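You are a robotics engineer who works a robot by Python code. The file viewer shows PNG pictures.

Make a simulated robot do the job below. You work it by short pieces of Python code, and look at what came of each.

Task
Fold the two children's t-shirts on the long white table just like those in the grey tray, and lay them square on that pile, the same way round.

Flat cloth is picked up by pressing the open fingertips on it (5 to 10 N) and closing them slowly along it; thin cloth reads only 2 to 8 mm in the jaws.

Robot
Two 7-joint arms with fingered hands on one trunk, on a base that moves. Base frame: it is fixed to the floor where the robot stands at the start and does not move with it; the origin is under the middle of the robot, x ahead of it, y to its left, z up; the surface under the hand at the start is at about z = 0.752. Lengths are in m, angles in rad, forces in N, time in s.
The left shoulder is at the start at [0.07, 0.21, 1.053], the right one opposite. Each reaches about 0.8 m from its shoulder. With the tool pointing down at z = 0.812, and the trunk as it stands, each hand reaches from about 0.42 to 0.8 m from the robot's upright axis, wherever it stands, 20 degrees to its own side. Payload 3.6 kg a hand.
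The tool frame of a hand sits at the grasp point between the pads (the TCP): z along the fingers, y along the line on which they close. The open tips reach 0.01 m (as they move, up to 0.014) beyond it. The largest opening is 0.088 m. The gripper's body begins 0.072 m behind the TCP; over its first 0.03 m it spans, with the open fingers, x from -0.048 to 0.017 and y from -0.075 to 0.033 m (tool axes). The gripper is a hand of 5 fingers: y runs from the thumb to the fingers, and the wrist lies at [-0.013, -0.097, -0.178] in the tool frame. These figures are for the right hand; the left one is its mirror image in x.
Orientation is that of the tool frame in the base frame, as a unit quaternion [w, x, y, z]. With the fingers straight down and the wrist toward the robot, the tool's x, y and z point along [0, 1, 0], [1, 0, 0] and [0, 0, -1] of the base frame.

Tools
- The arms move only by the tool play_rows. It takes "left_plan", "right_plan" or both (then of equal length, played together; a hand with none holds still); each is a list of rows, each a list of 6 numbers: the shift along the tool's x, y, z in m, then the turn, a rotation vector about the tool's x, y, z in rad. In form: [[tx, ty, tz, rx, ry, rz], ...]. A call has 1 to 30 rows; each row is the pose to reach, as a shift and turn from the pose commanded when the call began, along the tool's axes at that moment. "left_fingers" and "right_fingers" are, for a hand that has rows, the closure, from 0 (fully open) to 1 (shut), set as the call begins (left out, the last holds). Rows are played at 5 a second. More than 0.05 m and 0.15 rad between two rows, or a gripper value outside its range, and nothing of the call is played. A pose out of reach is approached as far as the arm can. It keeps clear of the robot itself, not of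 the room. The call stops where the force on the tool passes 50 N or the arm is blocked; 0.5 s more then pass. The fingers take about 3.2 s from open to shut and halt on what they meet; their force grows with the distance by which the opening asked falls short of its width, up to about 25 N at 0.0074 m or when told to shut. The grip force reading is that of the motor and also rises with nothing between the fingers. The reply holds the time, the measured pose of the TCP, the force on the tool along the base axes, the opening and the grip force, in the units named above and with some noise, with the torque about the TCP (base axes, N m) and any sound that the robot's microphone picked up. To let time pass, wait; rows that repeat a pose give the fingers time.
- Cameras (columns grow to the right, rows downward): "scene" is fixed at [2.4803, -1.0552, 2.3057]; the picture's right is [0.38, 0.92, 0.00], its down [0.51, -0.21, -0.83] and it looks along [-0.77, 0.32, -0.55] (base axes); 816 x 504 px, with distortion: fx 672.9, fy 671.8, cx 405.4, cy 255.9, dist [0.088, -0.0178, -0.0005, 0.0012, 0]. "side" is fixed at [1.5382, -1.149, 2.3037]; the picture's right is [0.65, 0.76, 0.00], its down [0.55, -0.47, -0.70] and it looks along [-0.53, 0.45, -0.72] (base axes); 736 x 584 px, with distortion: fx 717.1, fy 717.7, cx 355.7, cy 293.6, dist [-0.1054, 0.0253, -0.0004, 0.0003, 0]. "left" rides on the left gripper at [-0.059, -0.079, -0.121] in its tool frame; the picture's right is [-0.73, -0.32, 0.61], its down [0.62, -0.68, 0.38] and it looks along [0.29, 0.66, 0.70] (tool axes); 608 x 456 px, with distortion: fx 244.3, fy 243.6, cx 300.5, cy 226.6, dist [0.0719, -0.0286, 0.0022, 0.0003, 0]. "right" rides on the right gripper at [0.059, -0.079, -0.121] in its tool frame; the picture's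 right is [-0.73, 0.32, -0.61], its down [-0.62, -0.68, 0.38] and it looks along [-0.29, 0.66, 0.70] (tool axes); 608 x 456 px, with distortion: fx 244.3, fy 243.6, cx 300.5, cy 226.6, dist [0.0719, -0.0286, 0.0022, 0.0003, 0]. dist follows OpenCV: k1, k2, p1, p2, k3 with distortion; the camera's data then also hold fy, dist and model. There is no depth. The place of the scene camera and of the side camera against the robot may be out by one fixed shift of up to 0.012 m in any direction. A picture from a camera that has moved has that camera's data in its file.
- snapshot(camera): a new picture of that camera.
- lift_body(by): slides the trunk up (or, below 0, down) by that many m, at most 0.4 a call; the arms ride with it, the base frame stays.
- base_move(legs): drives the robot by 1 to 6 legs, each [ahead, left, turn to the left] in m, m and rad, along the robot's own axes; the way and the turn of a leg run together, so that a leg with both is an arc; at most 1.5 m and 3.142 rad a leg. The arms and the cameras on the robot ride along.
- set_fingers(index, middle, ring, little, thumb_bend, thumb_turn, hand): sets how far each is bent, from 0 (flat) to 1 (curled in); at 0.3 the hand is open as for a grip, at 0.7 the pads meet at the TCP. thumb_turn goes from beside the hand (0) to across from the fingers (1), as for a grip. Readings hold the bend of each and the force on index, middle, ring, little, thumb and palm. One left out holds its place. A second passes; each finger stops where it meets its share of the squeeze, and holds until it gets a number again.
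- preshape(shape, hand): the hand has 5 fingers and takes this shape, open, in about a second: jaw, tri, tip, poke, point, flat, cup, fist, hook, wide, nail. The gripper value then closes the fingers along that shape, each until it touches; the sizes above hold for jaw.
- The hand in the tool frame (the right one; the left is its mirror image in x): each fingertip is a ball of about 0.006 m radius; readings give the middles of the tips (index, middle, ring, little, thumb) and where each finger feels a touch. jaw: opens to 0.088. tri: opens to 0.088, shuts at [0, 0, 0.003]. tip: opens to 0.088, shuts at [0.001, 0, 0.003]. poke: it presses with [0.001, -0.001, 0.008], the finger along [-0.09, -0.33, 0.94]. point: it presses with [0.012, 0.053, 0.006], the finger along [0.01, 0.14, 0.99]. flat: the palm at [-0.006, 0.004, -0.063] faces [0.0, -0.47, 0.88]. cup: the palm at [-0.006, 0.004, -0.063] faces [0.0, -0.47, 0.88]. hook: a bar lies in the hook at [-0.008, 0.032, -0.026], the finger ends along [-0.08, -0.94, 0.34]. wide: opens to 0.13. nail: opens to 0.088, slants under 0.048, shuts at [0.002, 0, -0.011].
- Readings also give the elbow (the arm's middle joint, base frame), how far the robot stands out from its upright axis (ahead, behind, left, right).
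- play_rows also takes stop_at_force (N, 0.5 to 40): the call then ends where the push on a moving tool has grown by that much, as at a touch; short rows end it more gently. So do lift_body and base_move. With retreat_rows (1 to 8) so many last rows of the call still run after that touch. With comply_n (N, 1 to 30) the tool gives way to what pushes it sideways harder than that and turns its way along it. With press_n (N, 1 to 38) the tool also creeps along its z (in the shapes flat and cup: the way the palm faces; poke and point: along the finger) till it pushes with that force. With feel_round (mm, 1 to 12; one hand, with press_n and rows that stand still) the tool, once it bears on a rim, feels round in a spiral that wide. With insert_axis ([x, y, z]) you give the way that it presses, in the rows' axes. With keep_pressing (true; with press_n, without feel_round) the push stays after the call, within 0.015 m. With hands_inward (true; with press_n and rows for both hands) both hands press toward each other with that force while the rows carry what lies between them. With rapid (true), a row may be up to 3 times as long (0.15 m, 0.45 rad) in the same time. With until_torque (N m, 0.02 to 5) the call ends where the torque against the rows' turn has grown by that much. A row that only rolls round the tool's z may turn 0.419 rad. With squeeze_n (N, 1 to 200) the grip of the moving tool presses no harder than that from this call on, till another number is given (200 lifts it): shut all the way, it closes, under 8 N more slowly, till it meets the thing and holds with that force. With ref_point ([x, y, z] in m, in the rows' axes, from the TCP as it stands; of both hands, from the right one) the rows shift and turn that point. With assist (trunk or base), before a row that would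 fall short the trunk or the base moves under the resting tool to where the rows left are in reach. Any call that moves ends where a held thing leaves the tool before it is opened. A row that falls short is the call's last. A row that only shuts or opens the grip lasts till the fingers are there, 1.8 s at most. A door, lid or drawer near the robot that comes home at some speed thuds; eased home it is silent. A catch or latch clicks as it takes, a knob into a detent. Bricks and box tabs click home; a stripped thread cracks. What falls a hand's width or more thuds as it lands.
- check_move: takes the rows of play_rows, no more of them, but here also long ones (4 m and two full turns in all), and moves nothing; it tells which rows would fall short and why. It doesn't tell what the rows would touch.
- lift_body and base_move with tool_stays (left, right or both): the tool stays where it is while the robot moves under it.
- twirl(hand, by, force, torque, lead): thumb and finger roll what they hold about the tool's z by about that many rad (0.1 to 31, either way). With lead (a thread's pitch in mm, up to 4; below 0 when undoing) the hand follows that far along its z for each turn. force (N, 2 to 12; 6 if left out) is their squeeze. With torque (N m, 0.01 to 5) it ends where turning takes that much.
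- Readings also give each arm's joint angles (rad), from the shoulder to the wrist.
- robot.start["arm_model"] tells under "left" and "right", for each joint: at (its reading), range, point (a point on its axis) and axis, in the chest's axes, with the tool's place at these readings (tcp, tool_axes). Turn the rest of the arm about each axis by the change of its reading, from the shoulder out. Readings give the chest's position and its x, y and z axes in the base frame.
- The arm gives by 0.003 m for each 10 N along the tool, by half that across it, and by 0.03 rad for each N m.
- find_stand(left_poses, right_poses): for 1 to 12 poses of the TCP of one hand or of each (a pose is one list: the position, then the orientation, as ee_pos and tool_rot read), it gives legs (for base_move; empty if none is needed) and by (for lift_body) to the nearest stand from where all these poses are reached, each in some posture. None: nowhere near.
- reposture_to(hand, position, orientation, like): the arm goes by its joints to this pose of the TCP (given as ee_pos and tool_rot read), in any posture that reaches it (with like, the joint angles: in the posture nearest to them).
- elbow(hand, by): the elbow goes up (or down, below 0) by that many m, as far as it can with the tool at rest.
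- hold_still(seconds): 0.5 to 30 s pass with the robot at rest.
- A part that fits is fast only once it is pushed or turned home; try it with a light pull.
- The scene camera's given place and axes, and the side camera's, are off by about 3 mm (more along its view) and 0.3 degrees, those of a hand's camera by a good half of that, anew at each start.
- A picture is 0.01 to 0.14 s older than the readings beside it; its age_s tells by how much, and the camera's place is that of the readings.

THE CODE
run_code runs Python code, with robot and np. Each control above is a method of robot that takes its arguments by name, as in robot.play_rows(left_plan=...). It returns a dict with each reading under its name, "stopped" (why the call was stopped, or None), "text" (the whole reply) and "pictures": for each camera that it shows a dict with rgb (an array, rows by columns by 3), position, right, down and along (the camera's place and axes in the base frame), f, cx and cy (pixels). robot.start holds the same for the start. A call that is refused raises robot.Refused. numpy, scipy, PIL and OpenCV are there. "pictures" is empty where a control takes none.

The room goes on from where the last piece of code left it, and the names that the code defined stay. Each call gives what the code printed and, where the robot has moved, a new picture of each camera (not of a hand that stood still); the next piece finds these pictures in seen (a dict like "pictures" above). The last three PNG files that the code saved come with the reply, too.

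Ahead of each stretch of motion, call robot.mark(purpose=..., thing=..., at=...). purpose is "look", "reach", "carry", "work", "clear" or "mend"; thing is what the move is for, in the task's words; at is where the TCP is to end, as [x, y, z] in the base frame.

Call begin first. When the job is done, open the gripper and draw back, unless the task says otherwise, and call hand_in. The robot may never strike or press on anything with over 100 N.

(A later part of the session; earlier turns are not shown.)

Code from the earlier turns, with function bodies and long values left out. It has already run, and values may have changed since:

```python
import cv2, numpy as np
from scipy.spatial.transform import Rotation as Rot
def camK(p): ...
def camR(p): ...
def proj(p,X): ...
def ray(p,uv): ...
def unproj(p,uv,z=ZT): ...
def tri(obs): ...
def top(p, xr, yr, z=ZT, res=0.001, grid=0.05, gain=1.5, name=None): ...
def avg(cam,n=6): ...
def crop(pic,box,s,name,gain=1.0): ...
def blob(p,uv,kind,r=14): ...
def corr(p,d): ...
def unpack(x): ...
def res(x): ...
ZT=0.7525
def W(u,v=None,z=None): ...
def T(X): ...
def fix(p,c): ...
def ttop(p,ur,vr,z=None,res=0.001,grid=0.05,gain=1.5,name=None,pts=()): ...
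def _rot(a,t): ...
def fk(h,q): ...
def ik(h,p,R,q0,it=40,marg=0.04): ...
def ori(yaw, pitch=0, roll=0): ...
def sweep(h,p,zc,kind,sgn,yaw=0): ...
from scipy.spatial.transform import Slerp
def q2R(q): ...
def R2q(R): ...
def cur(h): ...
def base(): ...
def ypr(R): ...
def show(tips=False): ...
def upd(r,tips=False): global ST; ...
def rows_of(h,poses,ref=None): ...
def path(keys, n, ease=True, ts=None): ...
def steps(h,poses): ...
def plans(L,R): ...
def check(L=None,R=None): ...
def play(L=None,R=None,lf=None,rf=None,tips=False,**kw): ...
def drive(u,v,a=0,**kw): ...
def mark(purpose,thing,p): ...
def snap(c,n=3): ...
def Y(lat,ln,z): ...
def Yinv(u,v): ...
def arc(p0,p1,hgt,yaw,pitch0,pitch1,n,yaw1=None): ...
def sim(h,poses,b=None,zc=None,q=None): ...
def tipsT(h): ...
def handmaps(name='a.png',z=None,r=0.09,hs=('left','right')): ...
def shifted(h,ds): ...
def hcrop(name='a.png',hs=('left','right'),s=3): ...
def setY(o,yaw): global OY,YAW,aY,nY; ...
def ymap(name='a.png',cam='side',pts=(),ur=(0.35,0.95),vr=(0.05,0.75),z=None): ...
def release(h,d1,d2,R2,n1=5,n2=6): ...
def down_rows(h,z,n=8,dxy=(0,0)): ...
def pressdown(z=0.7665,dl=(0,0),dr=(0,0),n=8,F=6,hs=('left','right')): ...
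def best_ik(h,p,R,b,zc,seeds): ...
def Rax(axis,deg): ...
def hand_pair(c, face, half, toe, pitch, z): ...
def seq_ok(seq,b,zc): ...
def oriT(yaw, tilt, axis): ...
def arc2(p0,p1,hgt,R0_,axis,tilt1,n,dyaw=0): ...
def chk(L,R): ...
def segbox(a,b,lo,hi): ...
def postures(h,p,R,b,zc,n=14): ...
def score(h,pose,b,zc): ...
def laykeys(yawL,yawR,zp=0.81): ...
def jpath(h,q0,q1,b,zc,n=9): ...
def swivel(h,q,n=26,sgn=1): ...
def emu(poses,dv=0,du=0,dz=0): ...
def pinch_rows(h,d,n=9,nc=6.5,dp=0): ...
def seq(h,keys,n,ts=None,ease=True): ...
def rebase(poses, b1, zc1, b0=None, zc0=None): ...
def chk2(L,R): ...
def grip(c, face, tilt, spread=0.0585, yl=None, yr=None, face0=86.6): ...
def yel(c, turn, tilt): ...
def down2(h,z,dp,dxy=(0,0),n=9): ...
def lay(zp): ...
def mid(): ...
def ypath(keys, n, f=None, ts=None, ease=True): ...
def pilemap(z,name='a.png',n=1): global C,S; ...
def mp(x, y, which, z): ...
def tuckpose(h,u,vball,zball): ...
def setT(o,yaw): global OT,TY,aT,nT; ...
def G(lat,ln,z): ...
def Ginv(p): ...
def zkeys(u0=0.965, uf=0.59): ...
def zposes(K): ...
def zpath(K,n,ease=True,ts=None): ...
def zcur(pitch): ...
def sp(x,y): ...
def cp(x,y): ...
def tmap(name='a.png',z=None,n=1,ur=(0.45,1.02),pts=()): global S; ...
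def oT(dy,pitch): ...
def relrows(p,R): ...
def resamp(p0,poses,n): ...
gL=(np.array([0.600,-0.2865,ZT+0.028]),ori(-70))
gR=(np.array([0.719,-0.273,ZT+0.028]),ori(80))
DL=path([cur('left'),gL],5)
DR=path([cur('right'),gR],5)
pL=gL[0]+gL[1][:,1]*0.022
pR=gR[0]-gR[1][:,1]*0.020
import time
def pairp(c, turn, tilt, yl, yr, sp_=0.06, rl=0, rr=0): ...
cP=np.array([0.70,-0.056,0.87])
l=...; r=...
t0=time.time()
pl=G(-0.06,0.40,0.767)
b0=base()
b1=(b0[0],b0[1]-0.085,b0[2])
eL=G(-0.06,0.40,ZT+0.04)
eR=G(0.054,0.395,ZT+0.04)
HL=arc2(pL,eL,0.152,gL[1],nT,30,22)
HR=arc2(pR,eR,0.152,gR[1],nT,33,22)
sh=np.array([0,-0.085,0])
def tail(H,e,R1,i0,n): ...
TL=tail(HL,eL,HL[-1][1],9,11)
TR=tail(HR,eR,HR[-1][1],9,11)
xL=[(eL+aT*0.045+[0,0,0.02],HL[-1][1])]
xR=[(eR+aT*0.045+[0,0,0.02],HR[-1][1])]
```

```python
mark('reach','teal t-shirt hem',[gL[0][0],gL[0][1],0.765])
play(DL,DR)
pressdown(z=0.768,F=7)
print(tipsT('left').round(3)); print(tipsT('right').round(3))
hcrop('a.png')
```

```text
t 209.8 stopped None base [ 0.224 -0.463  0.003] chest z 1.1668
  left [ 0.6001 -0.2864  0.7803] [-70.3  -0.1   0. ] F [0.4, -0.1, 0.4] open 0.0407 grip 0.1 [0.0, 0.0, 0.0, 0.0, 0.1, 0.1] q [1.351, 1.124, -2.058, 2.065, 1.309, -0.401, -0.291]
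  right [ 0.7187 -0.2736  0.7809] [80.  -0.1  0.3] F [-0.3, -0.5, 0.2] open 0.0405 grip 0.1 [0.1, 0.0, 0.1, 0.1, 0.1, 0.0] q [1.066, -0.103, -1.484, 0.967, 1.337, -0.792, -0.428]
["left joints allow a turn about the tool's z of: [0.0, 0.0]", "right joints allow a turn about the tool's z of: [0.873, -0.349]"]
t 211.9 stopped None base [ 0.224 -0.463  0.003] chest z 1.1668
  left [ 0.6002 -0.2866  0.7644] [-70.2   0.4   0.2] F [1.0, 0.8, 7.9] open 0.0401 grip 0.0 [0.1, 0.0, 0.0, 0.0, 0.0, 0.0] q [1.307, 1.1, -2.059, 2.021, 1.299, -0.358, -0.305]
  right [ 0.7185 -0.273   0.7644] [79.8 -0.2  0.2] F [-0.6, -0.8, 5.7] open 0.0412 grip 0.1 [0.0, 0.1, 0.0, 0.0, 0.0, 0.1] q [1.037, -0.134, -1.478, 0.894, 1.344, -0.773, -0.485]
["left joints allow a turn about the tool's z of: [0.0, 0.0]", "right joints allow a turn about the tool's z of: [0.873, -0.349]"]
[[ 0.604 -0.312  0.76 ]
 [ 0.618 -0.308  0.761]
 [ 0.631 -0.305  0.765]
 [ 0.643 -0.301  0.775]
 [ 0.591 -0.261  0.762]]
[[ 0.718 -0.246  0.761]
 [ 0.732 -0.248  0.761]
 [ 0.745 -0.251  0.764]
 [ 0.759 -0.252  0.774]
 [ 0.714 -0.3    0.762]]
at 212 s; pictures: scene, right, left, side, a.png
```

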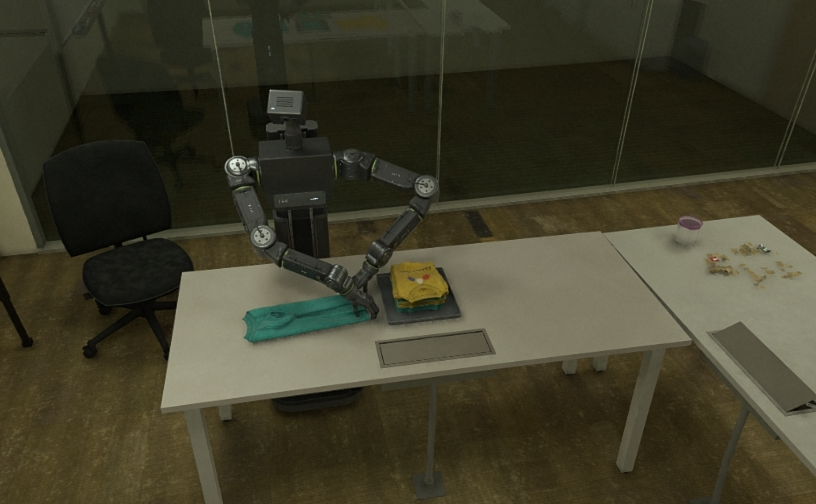

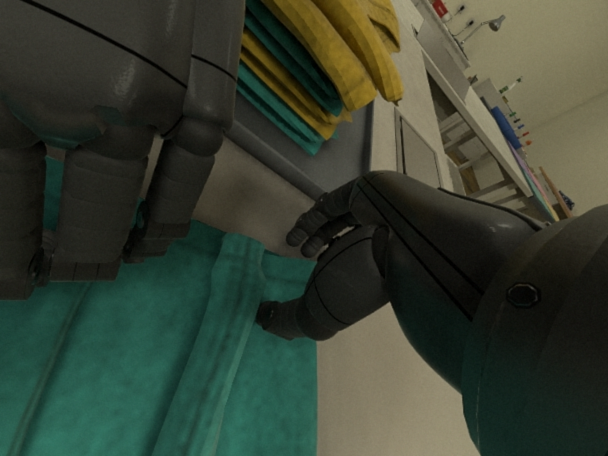

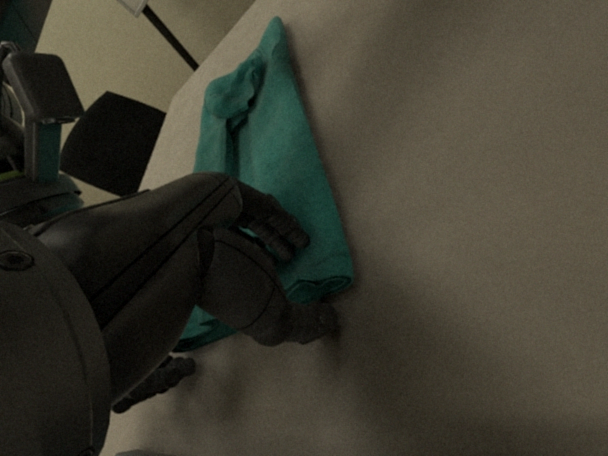

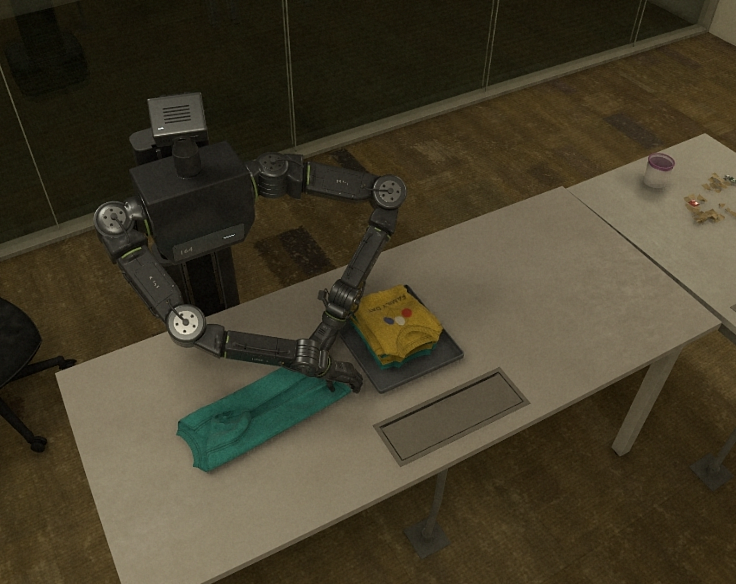

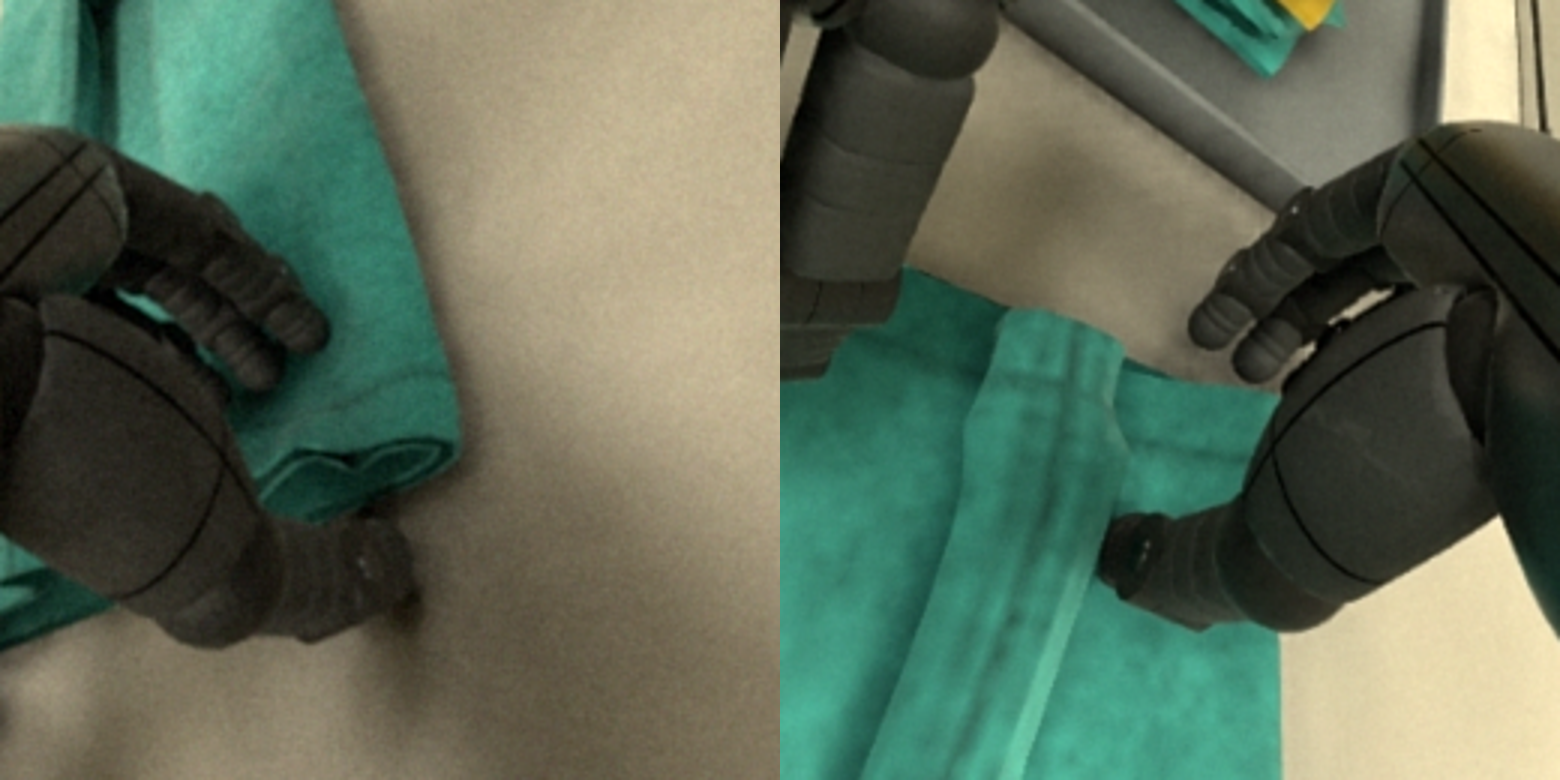

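```python
mark('work','teal t-shirt hem',pL)
play(pinch_rows('left',+0.022,dp=3),pinch_rows('right',-0.020,dp=-1.5),lf=1.0,rf=1.0,press_n=6.5)
hcrop('a.png')
```

```text
t 214.4 stopped None base [ 0.224 -0.463  0.003] chest z 1.1668
  left [ 0.6081 -0.308   0.7637] [-70.2   2.8   0.4] F [0.6, 0.2, 5.7] open 0.0 grip 24.8 [0.1, 0.1, 0.0, 0.1, 0.1, 0.0] q [1.271, 1.052, -2.023, 2.002, 1.25, -0.326, -0.244]
  right [ 0.7153 -0.2926  0.7648] [79.8 -1.6  0.2] F [-1.1, -1.3, 6.2] open 0.0 grip 24.7 [0.1, 0.0, 0.0, 0.0, 0.0, 0.0] q [1.042, -0.065, -1.491, 0.993, 1.312, -0.799, -0.429]
["left joints allow a turn about the tool's z of: [0.0, 0.0]", "right joints allow a turn about the tool's z of: [0.873, -0.524]"]
at 215 s; pictures: scene, right, left, side, a.png
```

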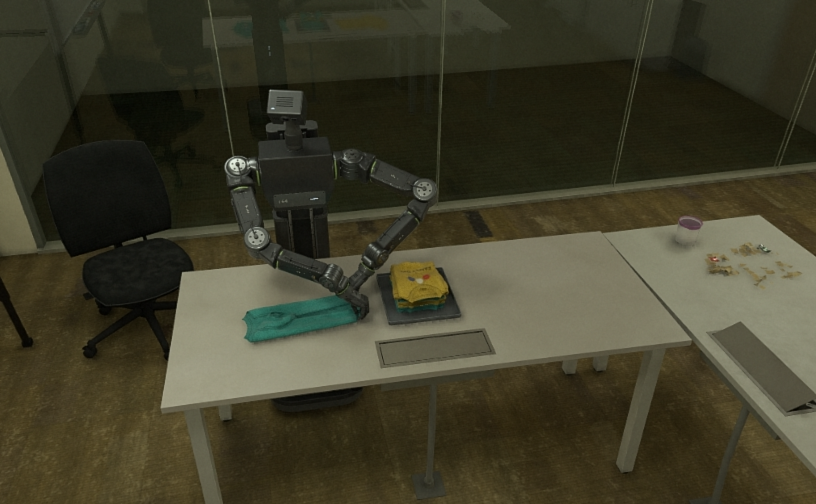

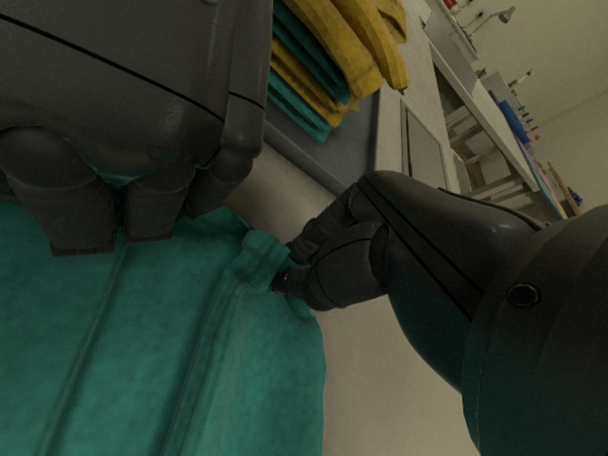

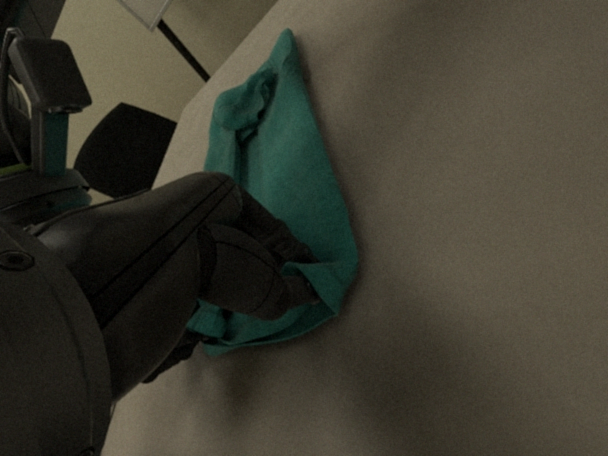

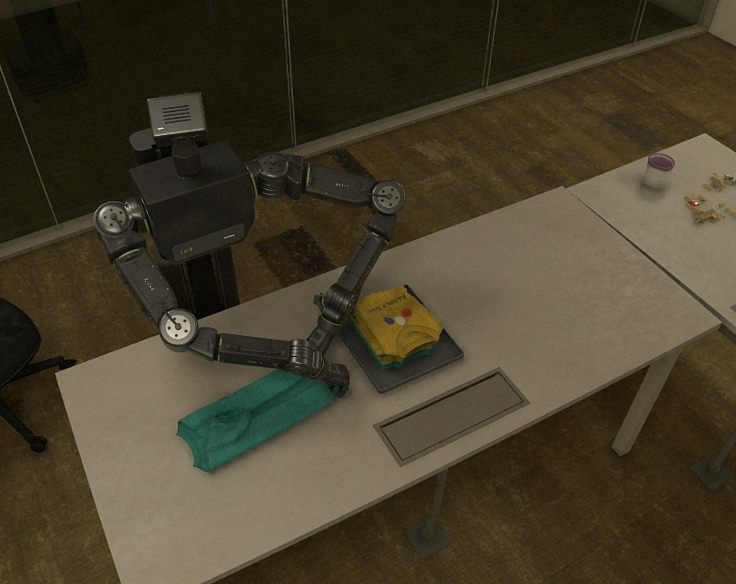

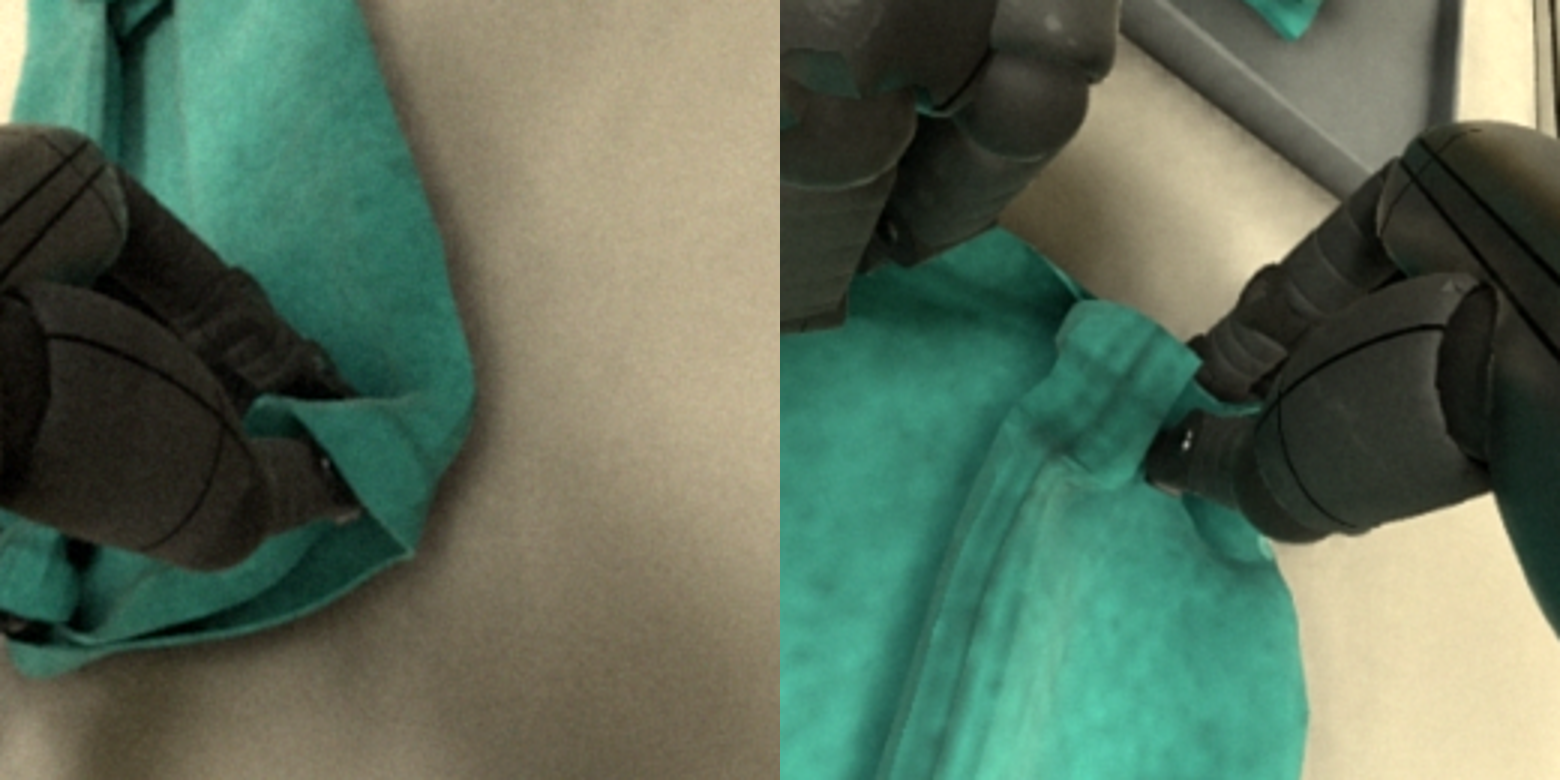

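```python
pl_=avg('left',8); pr_=avg('right',8)
crop(pl_,(170,220,380,380),6.5,'a.png',2.4)
crop(pr_,(180,170,370,380),5.5,'b.png',1.9)
print(tipsT('left').round(4)); print(tipsT('right').round(4))
print(proj(pl_,W(tipsT('left'))).round(1)); print(proj(pl_,W(tipsT('right'))).round(1))
S=snap('side',4); crop(S,(270,330,390,430),9,'c.png',2.0)
```

```text
[[ 0.605  -0.3111  0.7605]
 [ 0.6163 -0.3052  0.7619]
 [ 0.6294 -0.2984  0.7637]
 [ 0.6421 -0.2949  0.7741]
 [ 0.6065 -0.297   0.7606]]
[[ 0.7069 -0.291   0.7617]
 [ 0.7263 -0.2903  0.7603]
 [ 0.7377 -0.2981  0.7646]
 [ 0.7512 -0.2983  0.7746]
 [ 0.714  -0.3002  0.7623]]
[[315.9 268.5]
 [300.7 281.4]
 [283.4 296.1]
 [257.1 302.5]
 [315.3 291.1]]
[[210.9 328.8]
 [198.  334. ]
 [187.5 325.5]
 [167.5 326.4]
 [207.1 318. ]]
at 215 s; pictures: a.png, b.png, c.png
```

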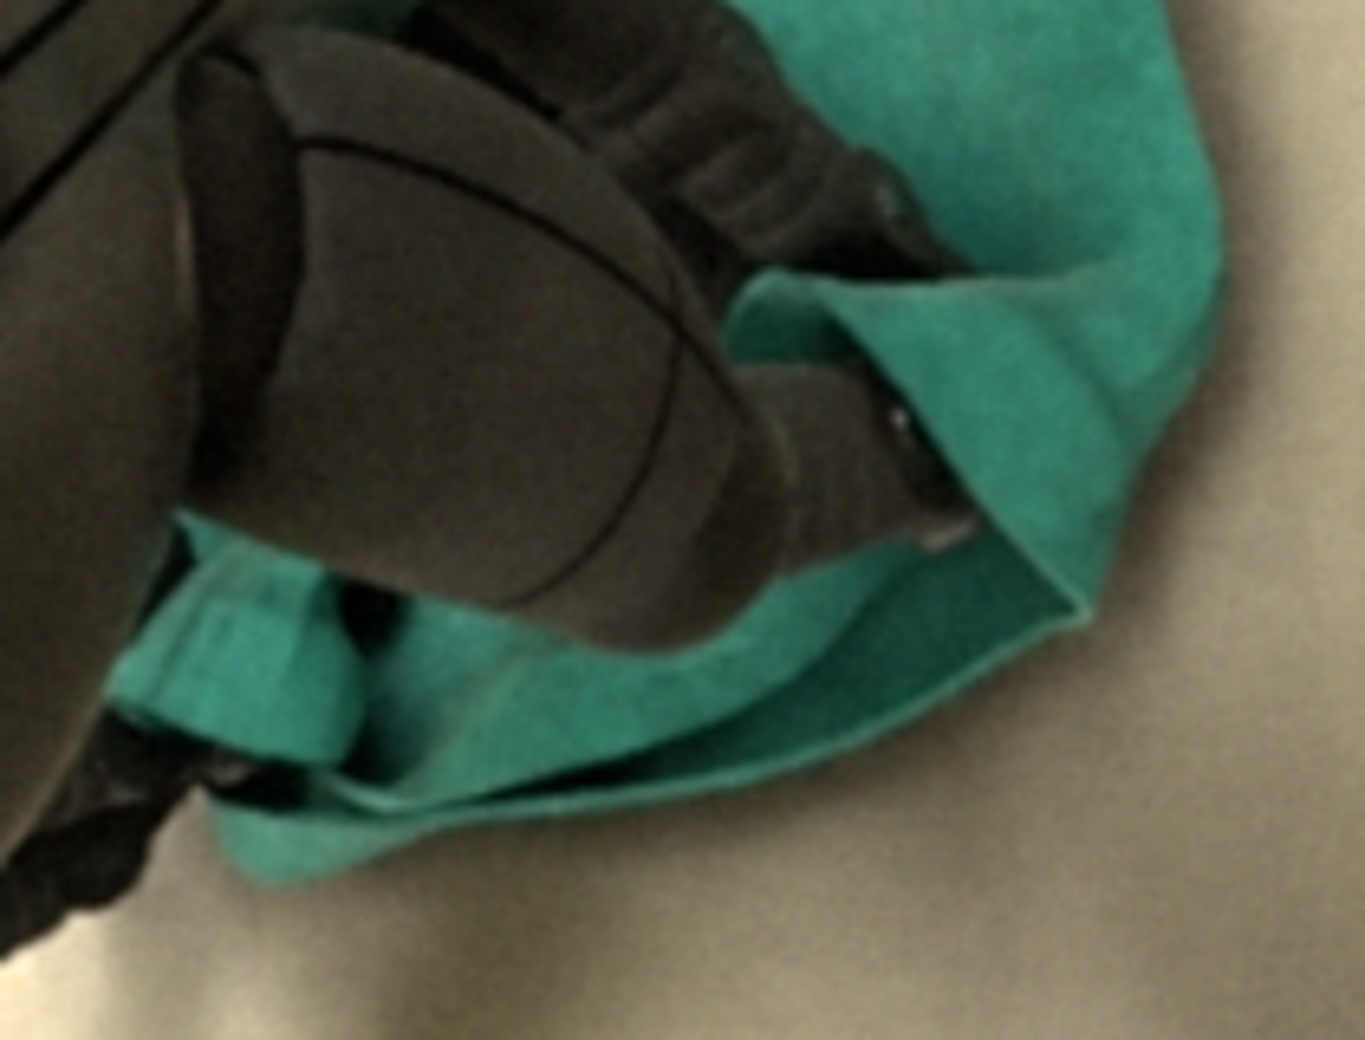

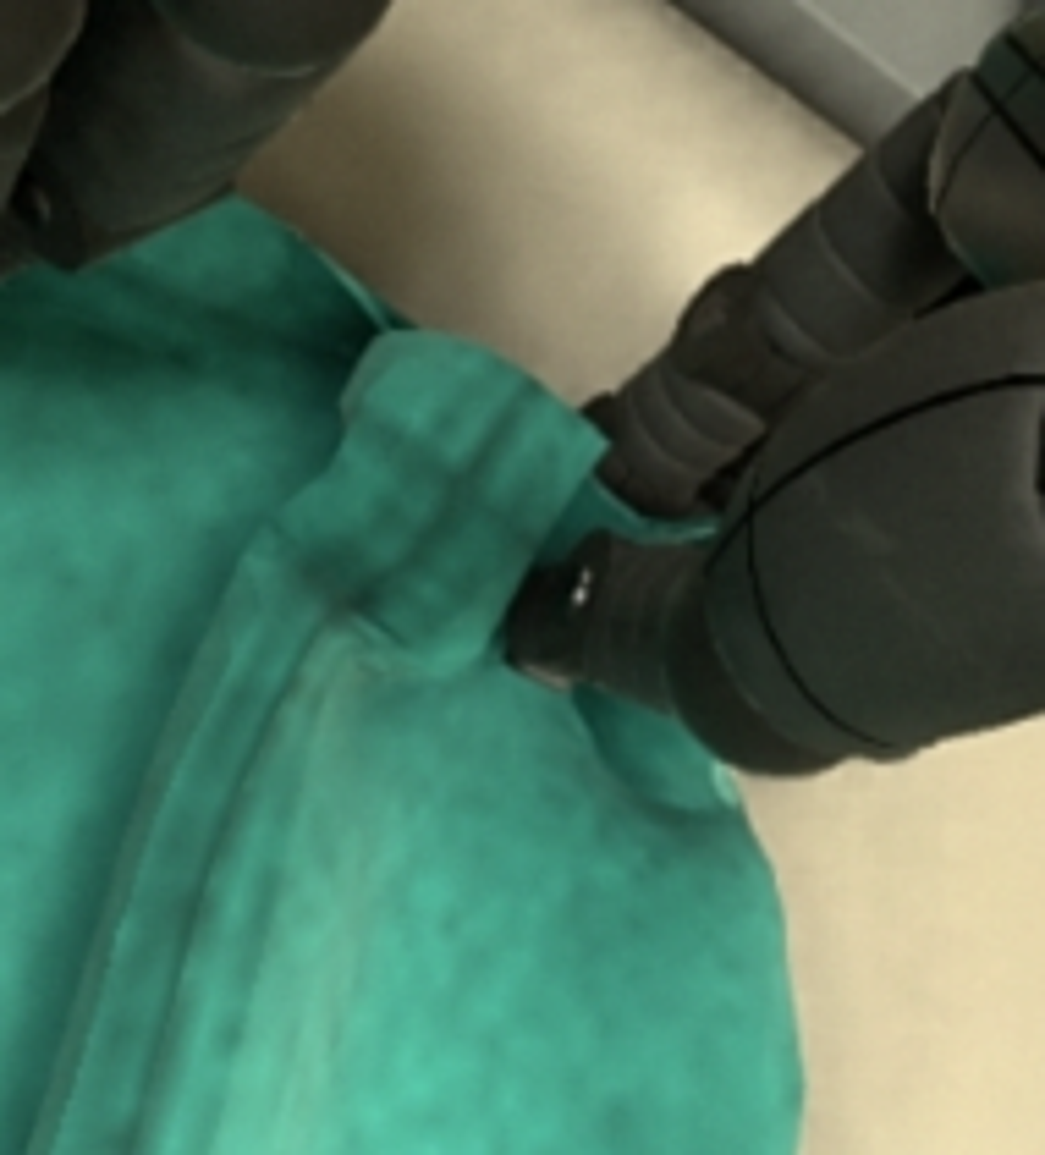

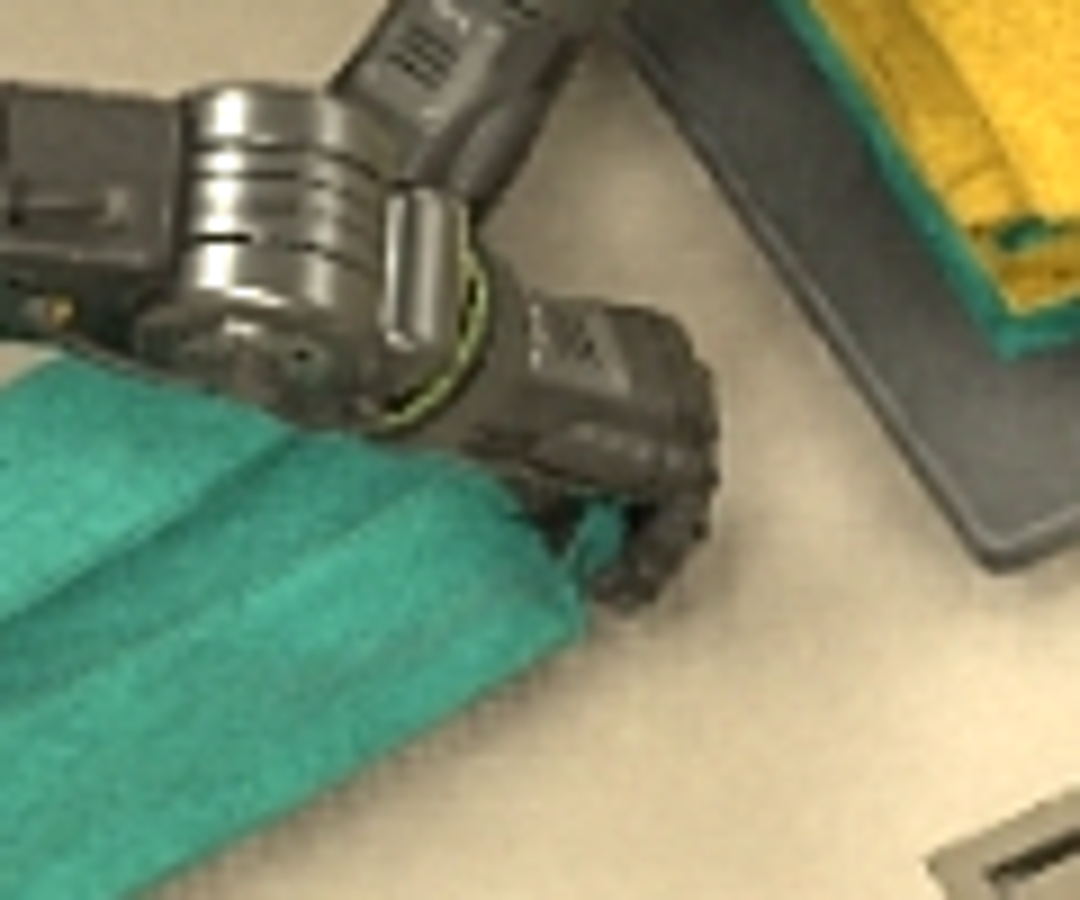

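```python
(pL,RL0),(pR,RR0)=cur('left'),cur('right'); print(Ginv(pL),Ginv(pR))
eL=G(-0.059,0.385,ZT+0.045); eR=G(0.051,0.378,ZT+0.045)
HL=arc2(pL,eL,0.152,RL0,nT,31,22); HR=arc2(pR,eR,0.152,RR0,nT,33,22)
print(steps('left',HL[:10]),steps('right',HR[:10]))
if chk2(HL[:10],HR[:10]):
    mark('work','teal t-shirt: fold hem up to the collar',eL)
    play(HL[:10],HR[:10])
    S=snap('side',2); crop(S,(150,280,400,490),5,'a.png',1.9)
    C=snap('scene',2); crop(C,(225,240,400,360),7,'b.png',1.9)
```

```text
[-0.0594  0.0369] [0.0488 0.0309]
(np.float64(0.03288815358189332), 0.05732390865319236) (np.float64(0.032772754261741074), 0.061022225340495055)
every row is in reach
t 218.2 stopped None base [ 0.224 -0.463  0.003] chest z 1.1672
  left [ 0.6207 -0.4495  0.9236] [-70.   -5.9   2.4] F [0.8, -0.2, -0.2] open 0.0 grip 25.3 [0.0, 0.1, 0.0, 0.0, 0.0, 0.1] q [1.576, 0.654, -1.772, 2.171, 1.22, -0.906, 0.387]
  right [ 0.7288 -0.4349  0.9236] [80.   7.7  2.4] F [-0.6, -0.5, 1.0] open 0.0 grip 25.9 [0.1, 0.0, 0.1, 0.0, 0.0, 0.0] q [1.166, 0.494, -1.264, 1.62, 1.55, -0.97, -0.419]
["left joints allow a turn about the tool's z of: [1.571, -2.618]", "right joints allow a turn about the tool's z of: [0.873, -1.047]"]
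at 218 s; pictures: scene, right, left, side, a.png, b.png
```

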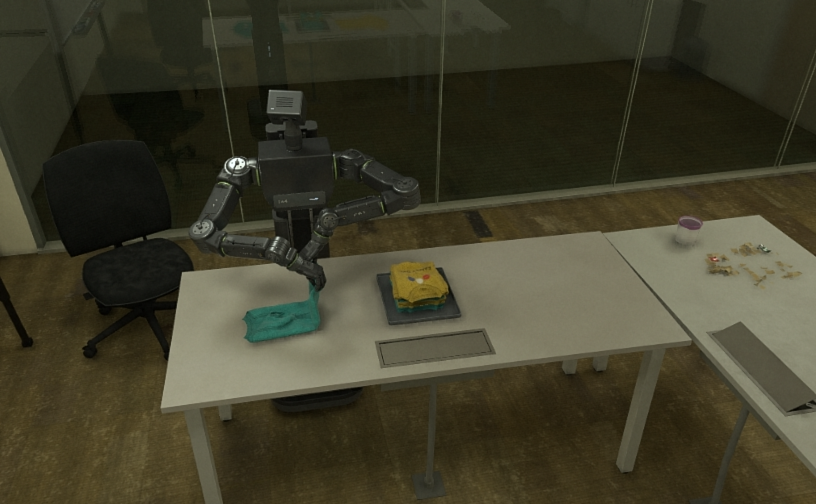

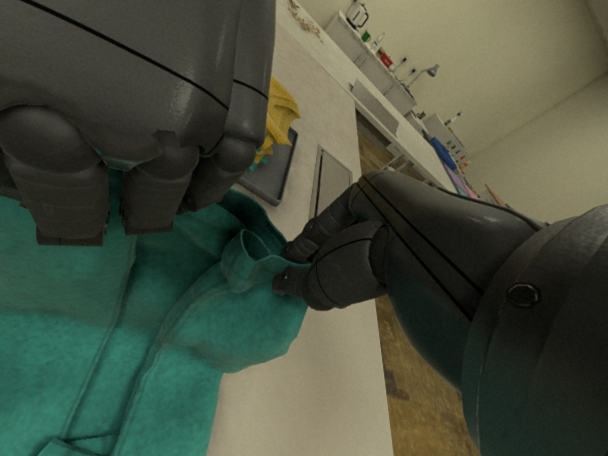

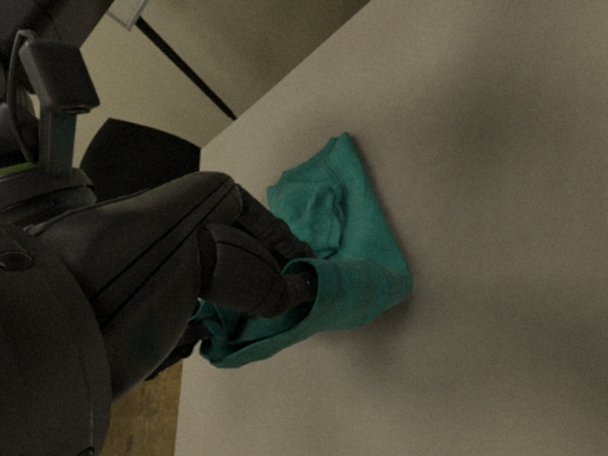

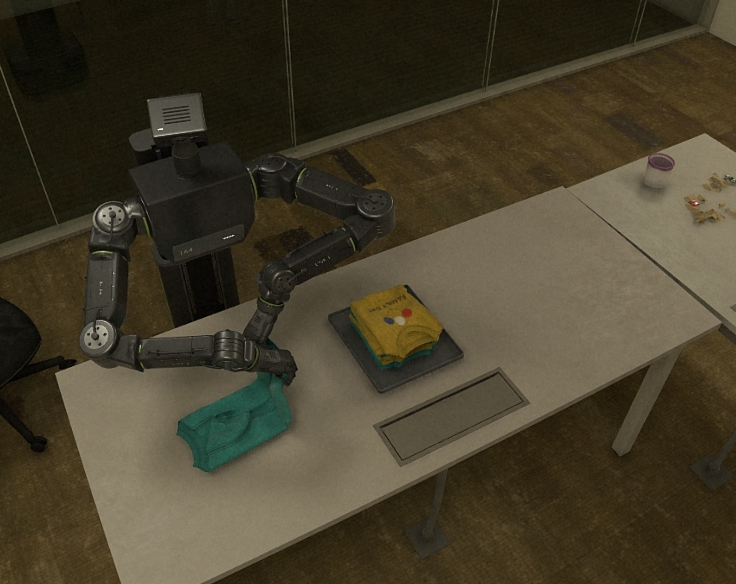

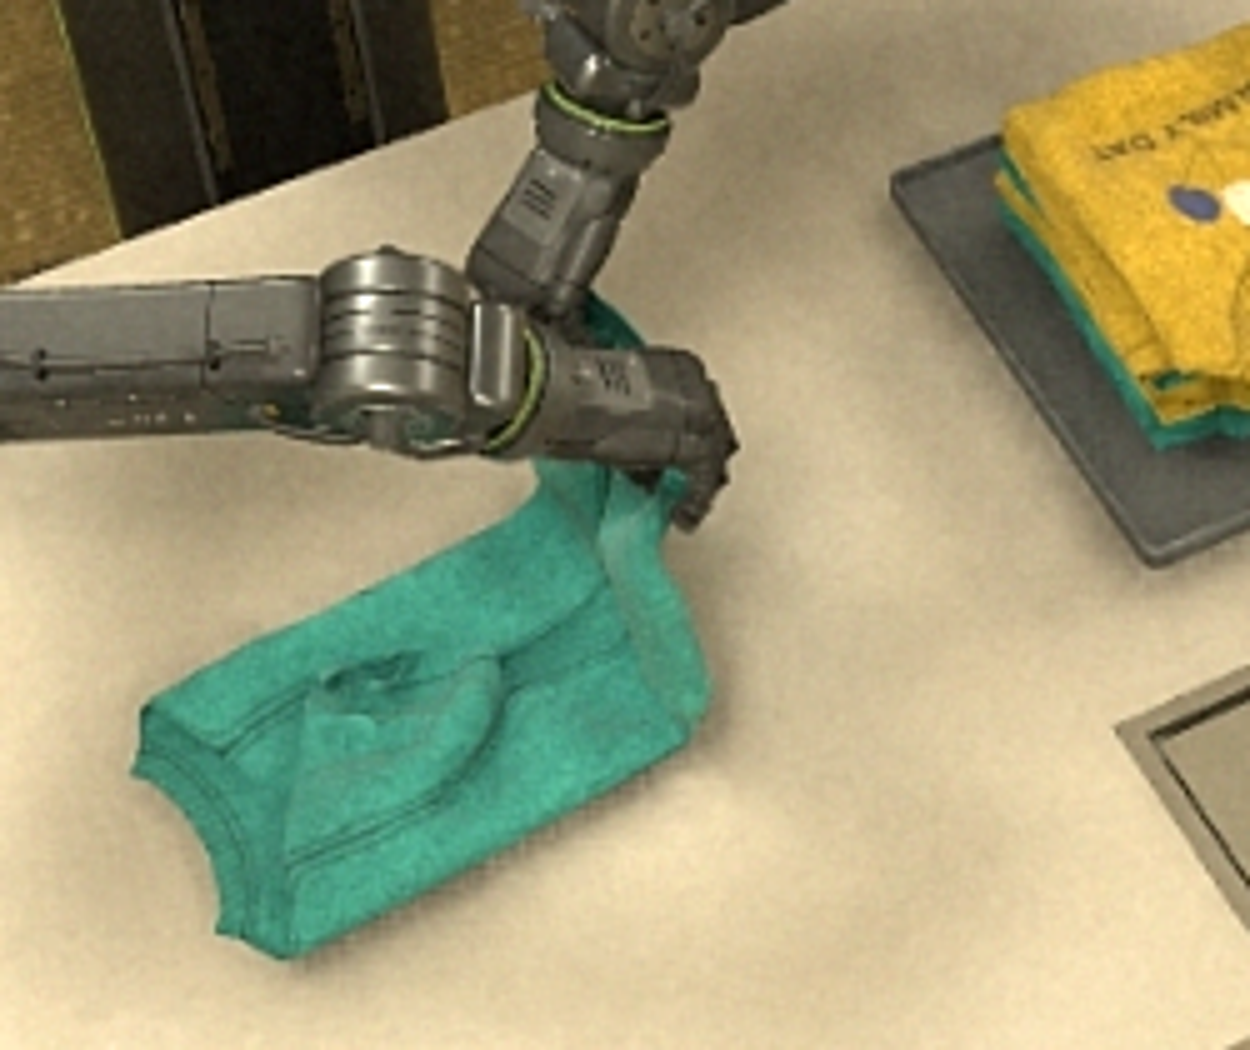

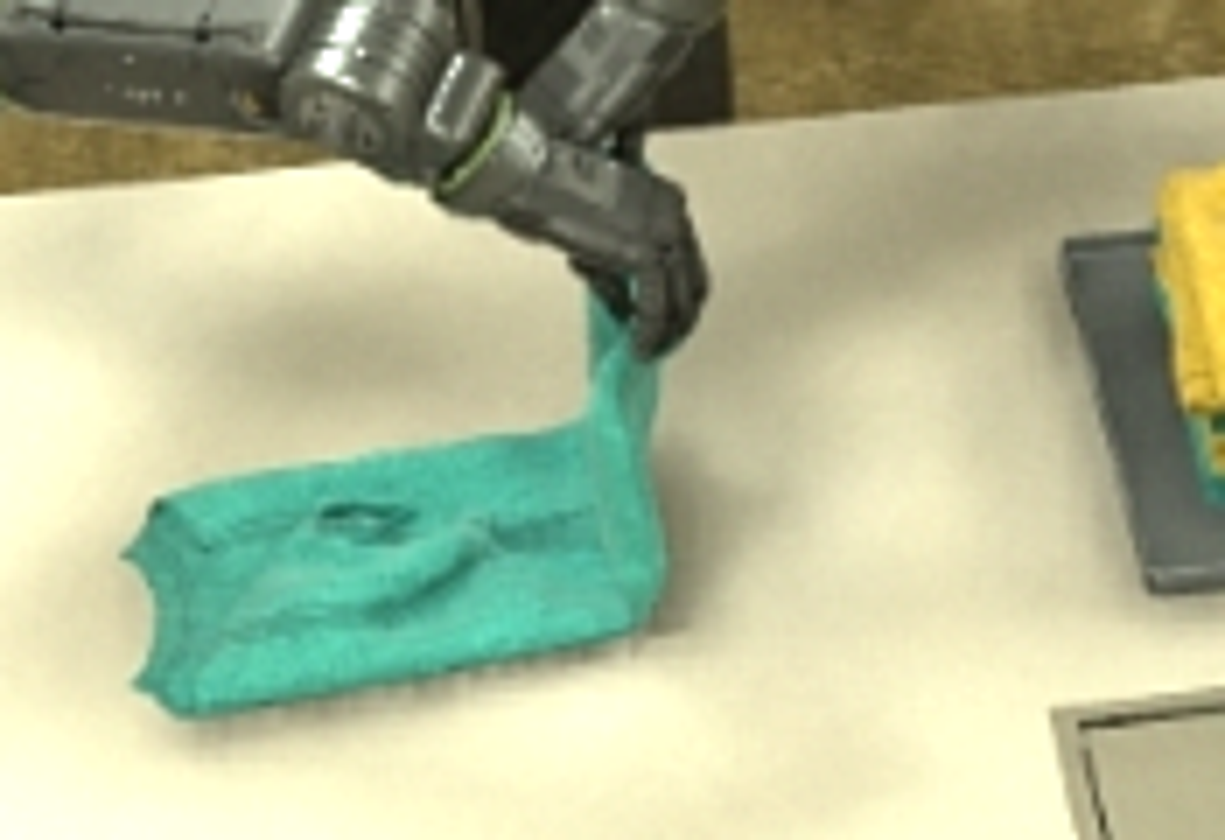

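```python
b0=base(); drive(b0[0],b0[1]-0.085,b0[2])
def tail2(h,e,R1,n):
    p0,R0_=cur(h); return path([(p0,R0_),(0.35*p0+0.65*e+[0,0,0.026],Slerp([0,1],Rot.from_matrix([R0_,R1]))(0.7).as_matrix()),(e,R1)],n)
TL=tail2('left',eL,HL[-1][1],12); TR=tail2('right',eR,HR[-1][1],12)
print(steps('left',TL),steps('right',TR))
if chk2(TL,TR):
    play(TL,TR)
    tmap('a.png',n=2)
    C=snap('scene',2); crop(C,(205,240,380,360),7,'b.png',1.7)
    crop(S,(130,300,380,510),5,'c.png',1.9)
```

```text
t 219.8 stopped None base [ 0.225 -0.552  0.   ] chest z 1.1672
  left [ 0.6208 -0.5367  0.9235] [-70.2  -6.    2.5] F [0.7, -0.5, 0.1] open 0.0 grip 24.6 [0.0, 0.1, 0.0, 0.0, 0.0, 0.1] q [1.576, 0.654, -1.772, 2.171, 1.218, -0.906, 0.387]
  right [ 0.7289 -0.5223  0.9238] [79.9  7.8  2.4] F [-0.8, -0.8, 0.9] open 0.0 grip 24.9 [0.0, 0.0, 0.0, 0.1, 0.0, 0.0] q [1.166, 0.494, -1.264, 1.62, 1.55, -0.97, -0.419]
(np.float64(0.023624022301334962), 0.06438391217690734) (np.float64(0.023480020624357896), 0.06848336310484135)
every row is in reach
t 223.6 stopped None base [ 0.225 -0.552  0.   ] chest z 1.1663
  left [ 0.639  -0.6531  0.7979] [-68.6 -27.    8.7] F [0.8, -0.5, 0.0] open 0.0 grip 24.5 [0.0, 0.1, 0.0, 0.1, 0.1, 0.1] q [1.367, -0.033, -1.876, 1.471, 1.189, -1.141, 0.36]
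  right [ 0.7481 -0.6366  0.7979] [77.4 29.9  9.5] F [-0.6, -1.4, 2.3] open 0.0 grip 25.0 [0.0, 0.0, 0.1, 0.0, 0.0, 0.1] q [0.71, 0.572, -0.915, 1.171, 2.115, -1.042, -1.405]
["left joints allow a turn about the tool's z of: [1.047, -1.047]", "right joints allow a turn about the tool's z of: [0.698, -0.524]"]
at 224 s; pictures: scene, right, left, side, a.png, b.png, c.png
```

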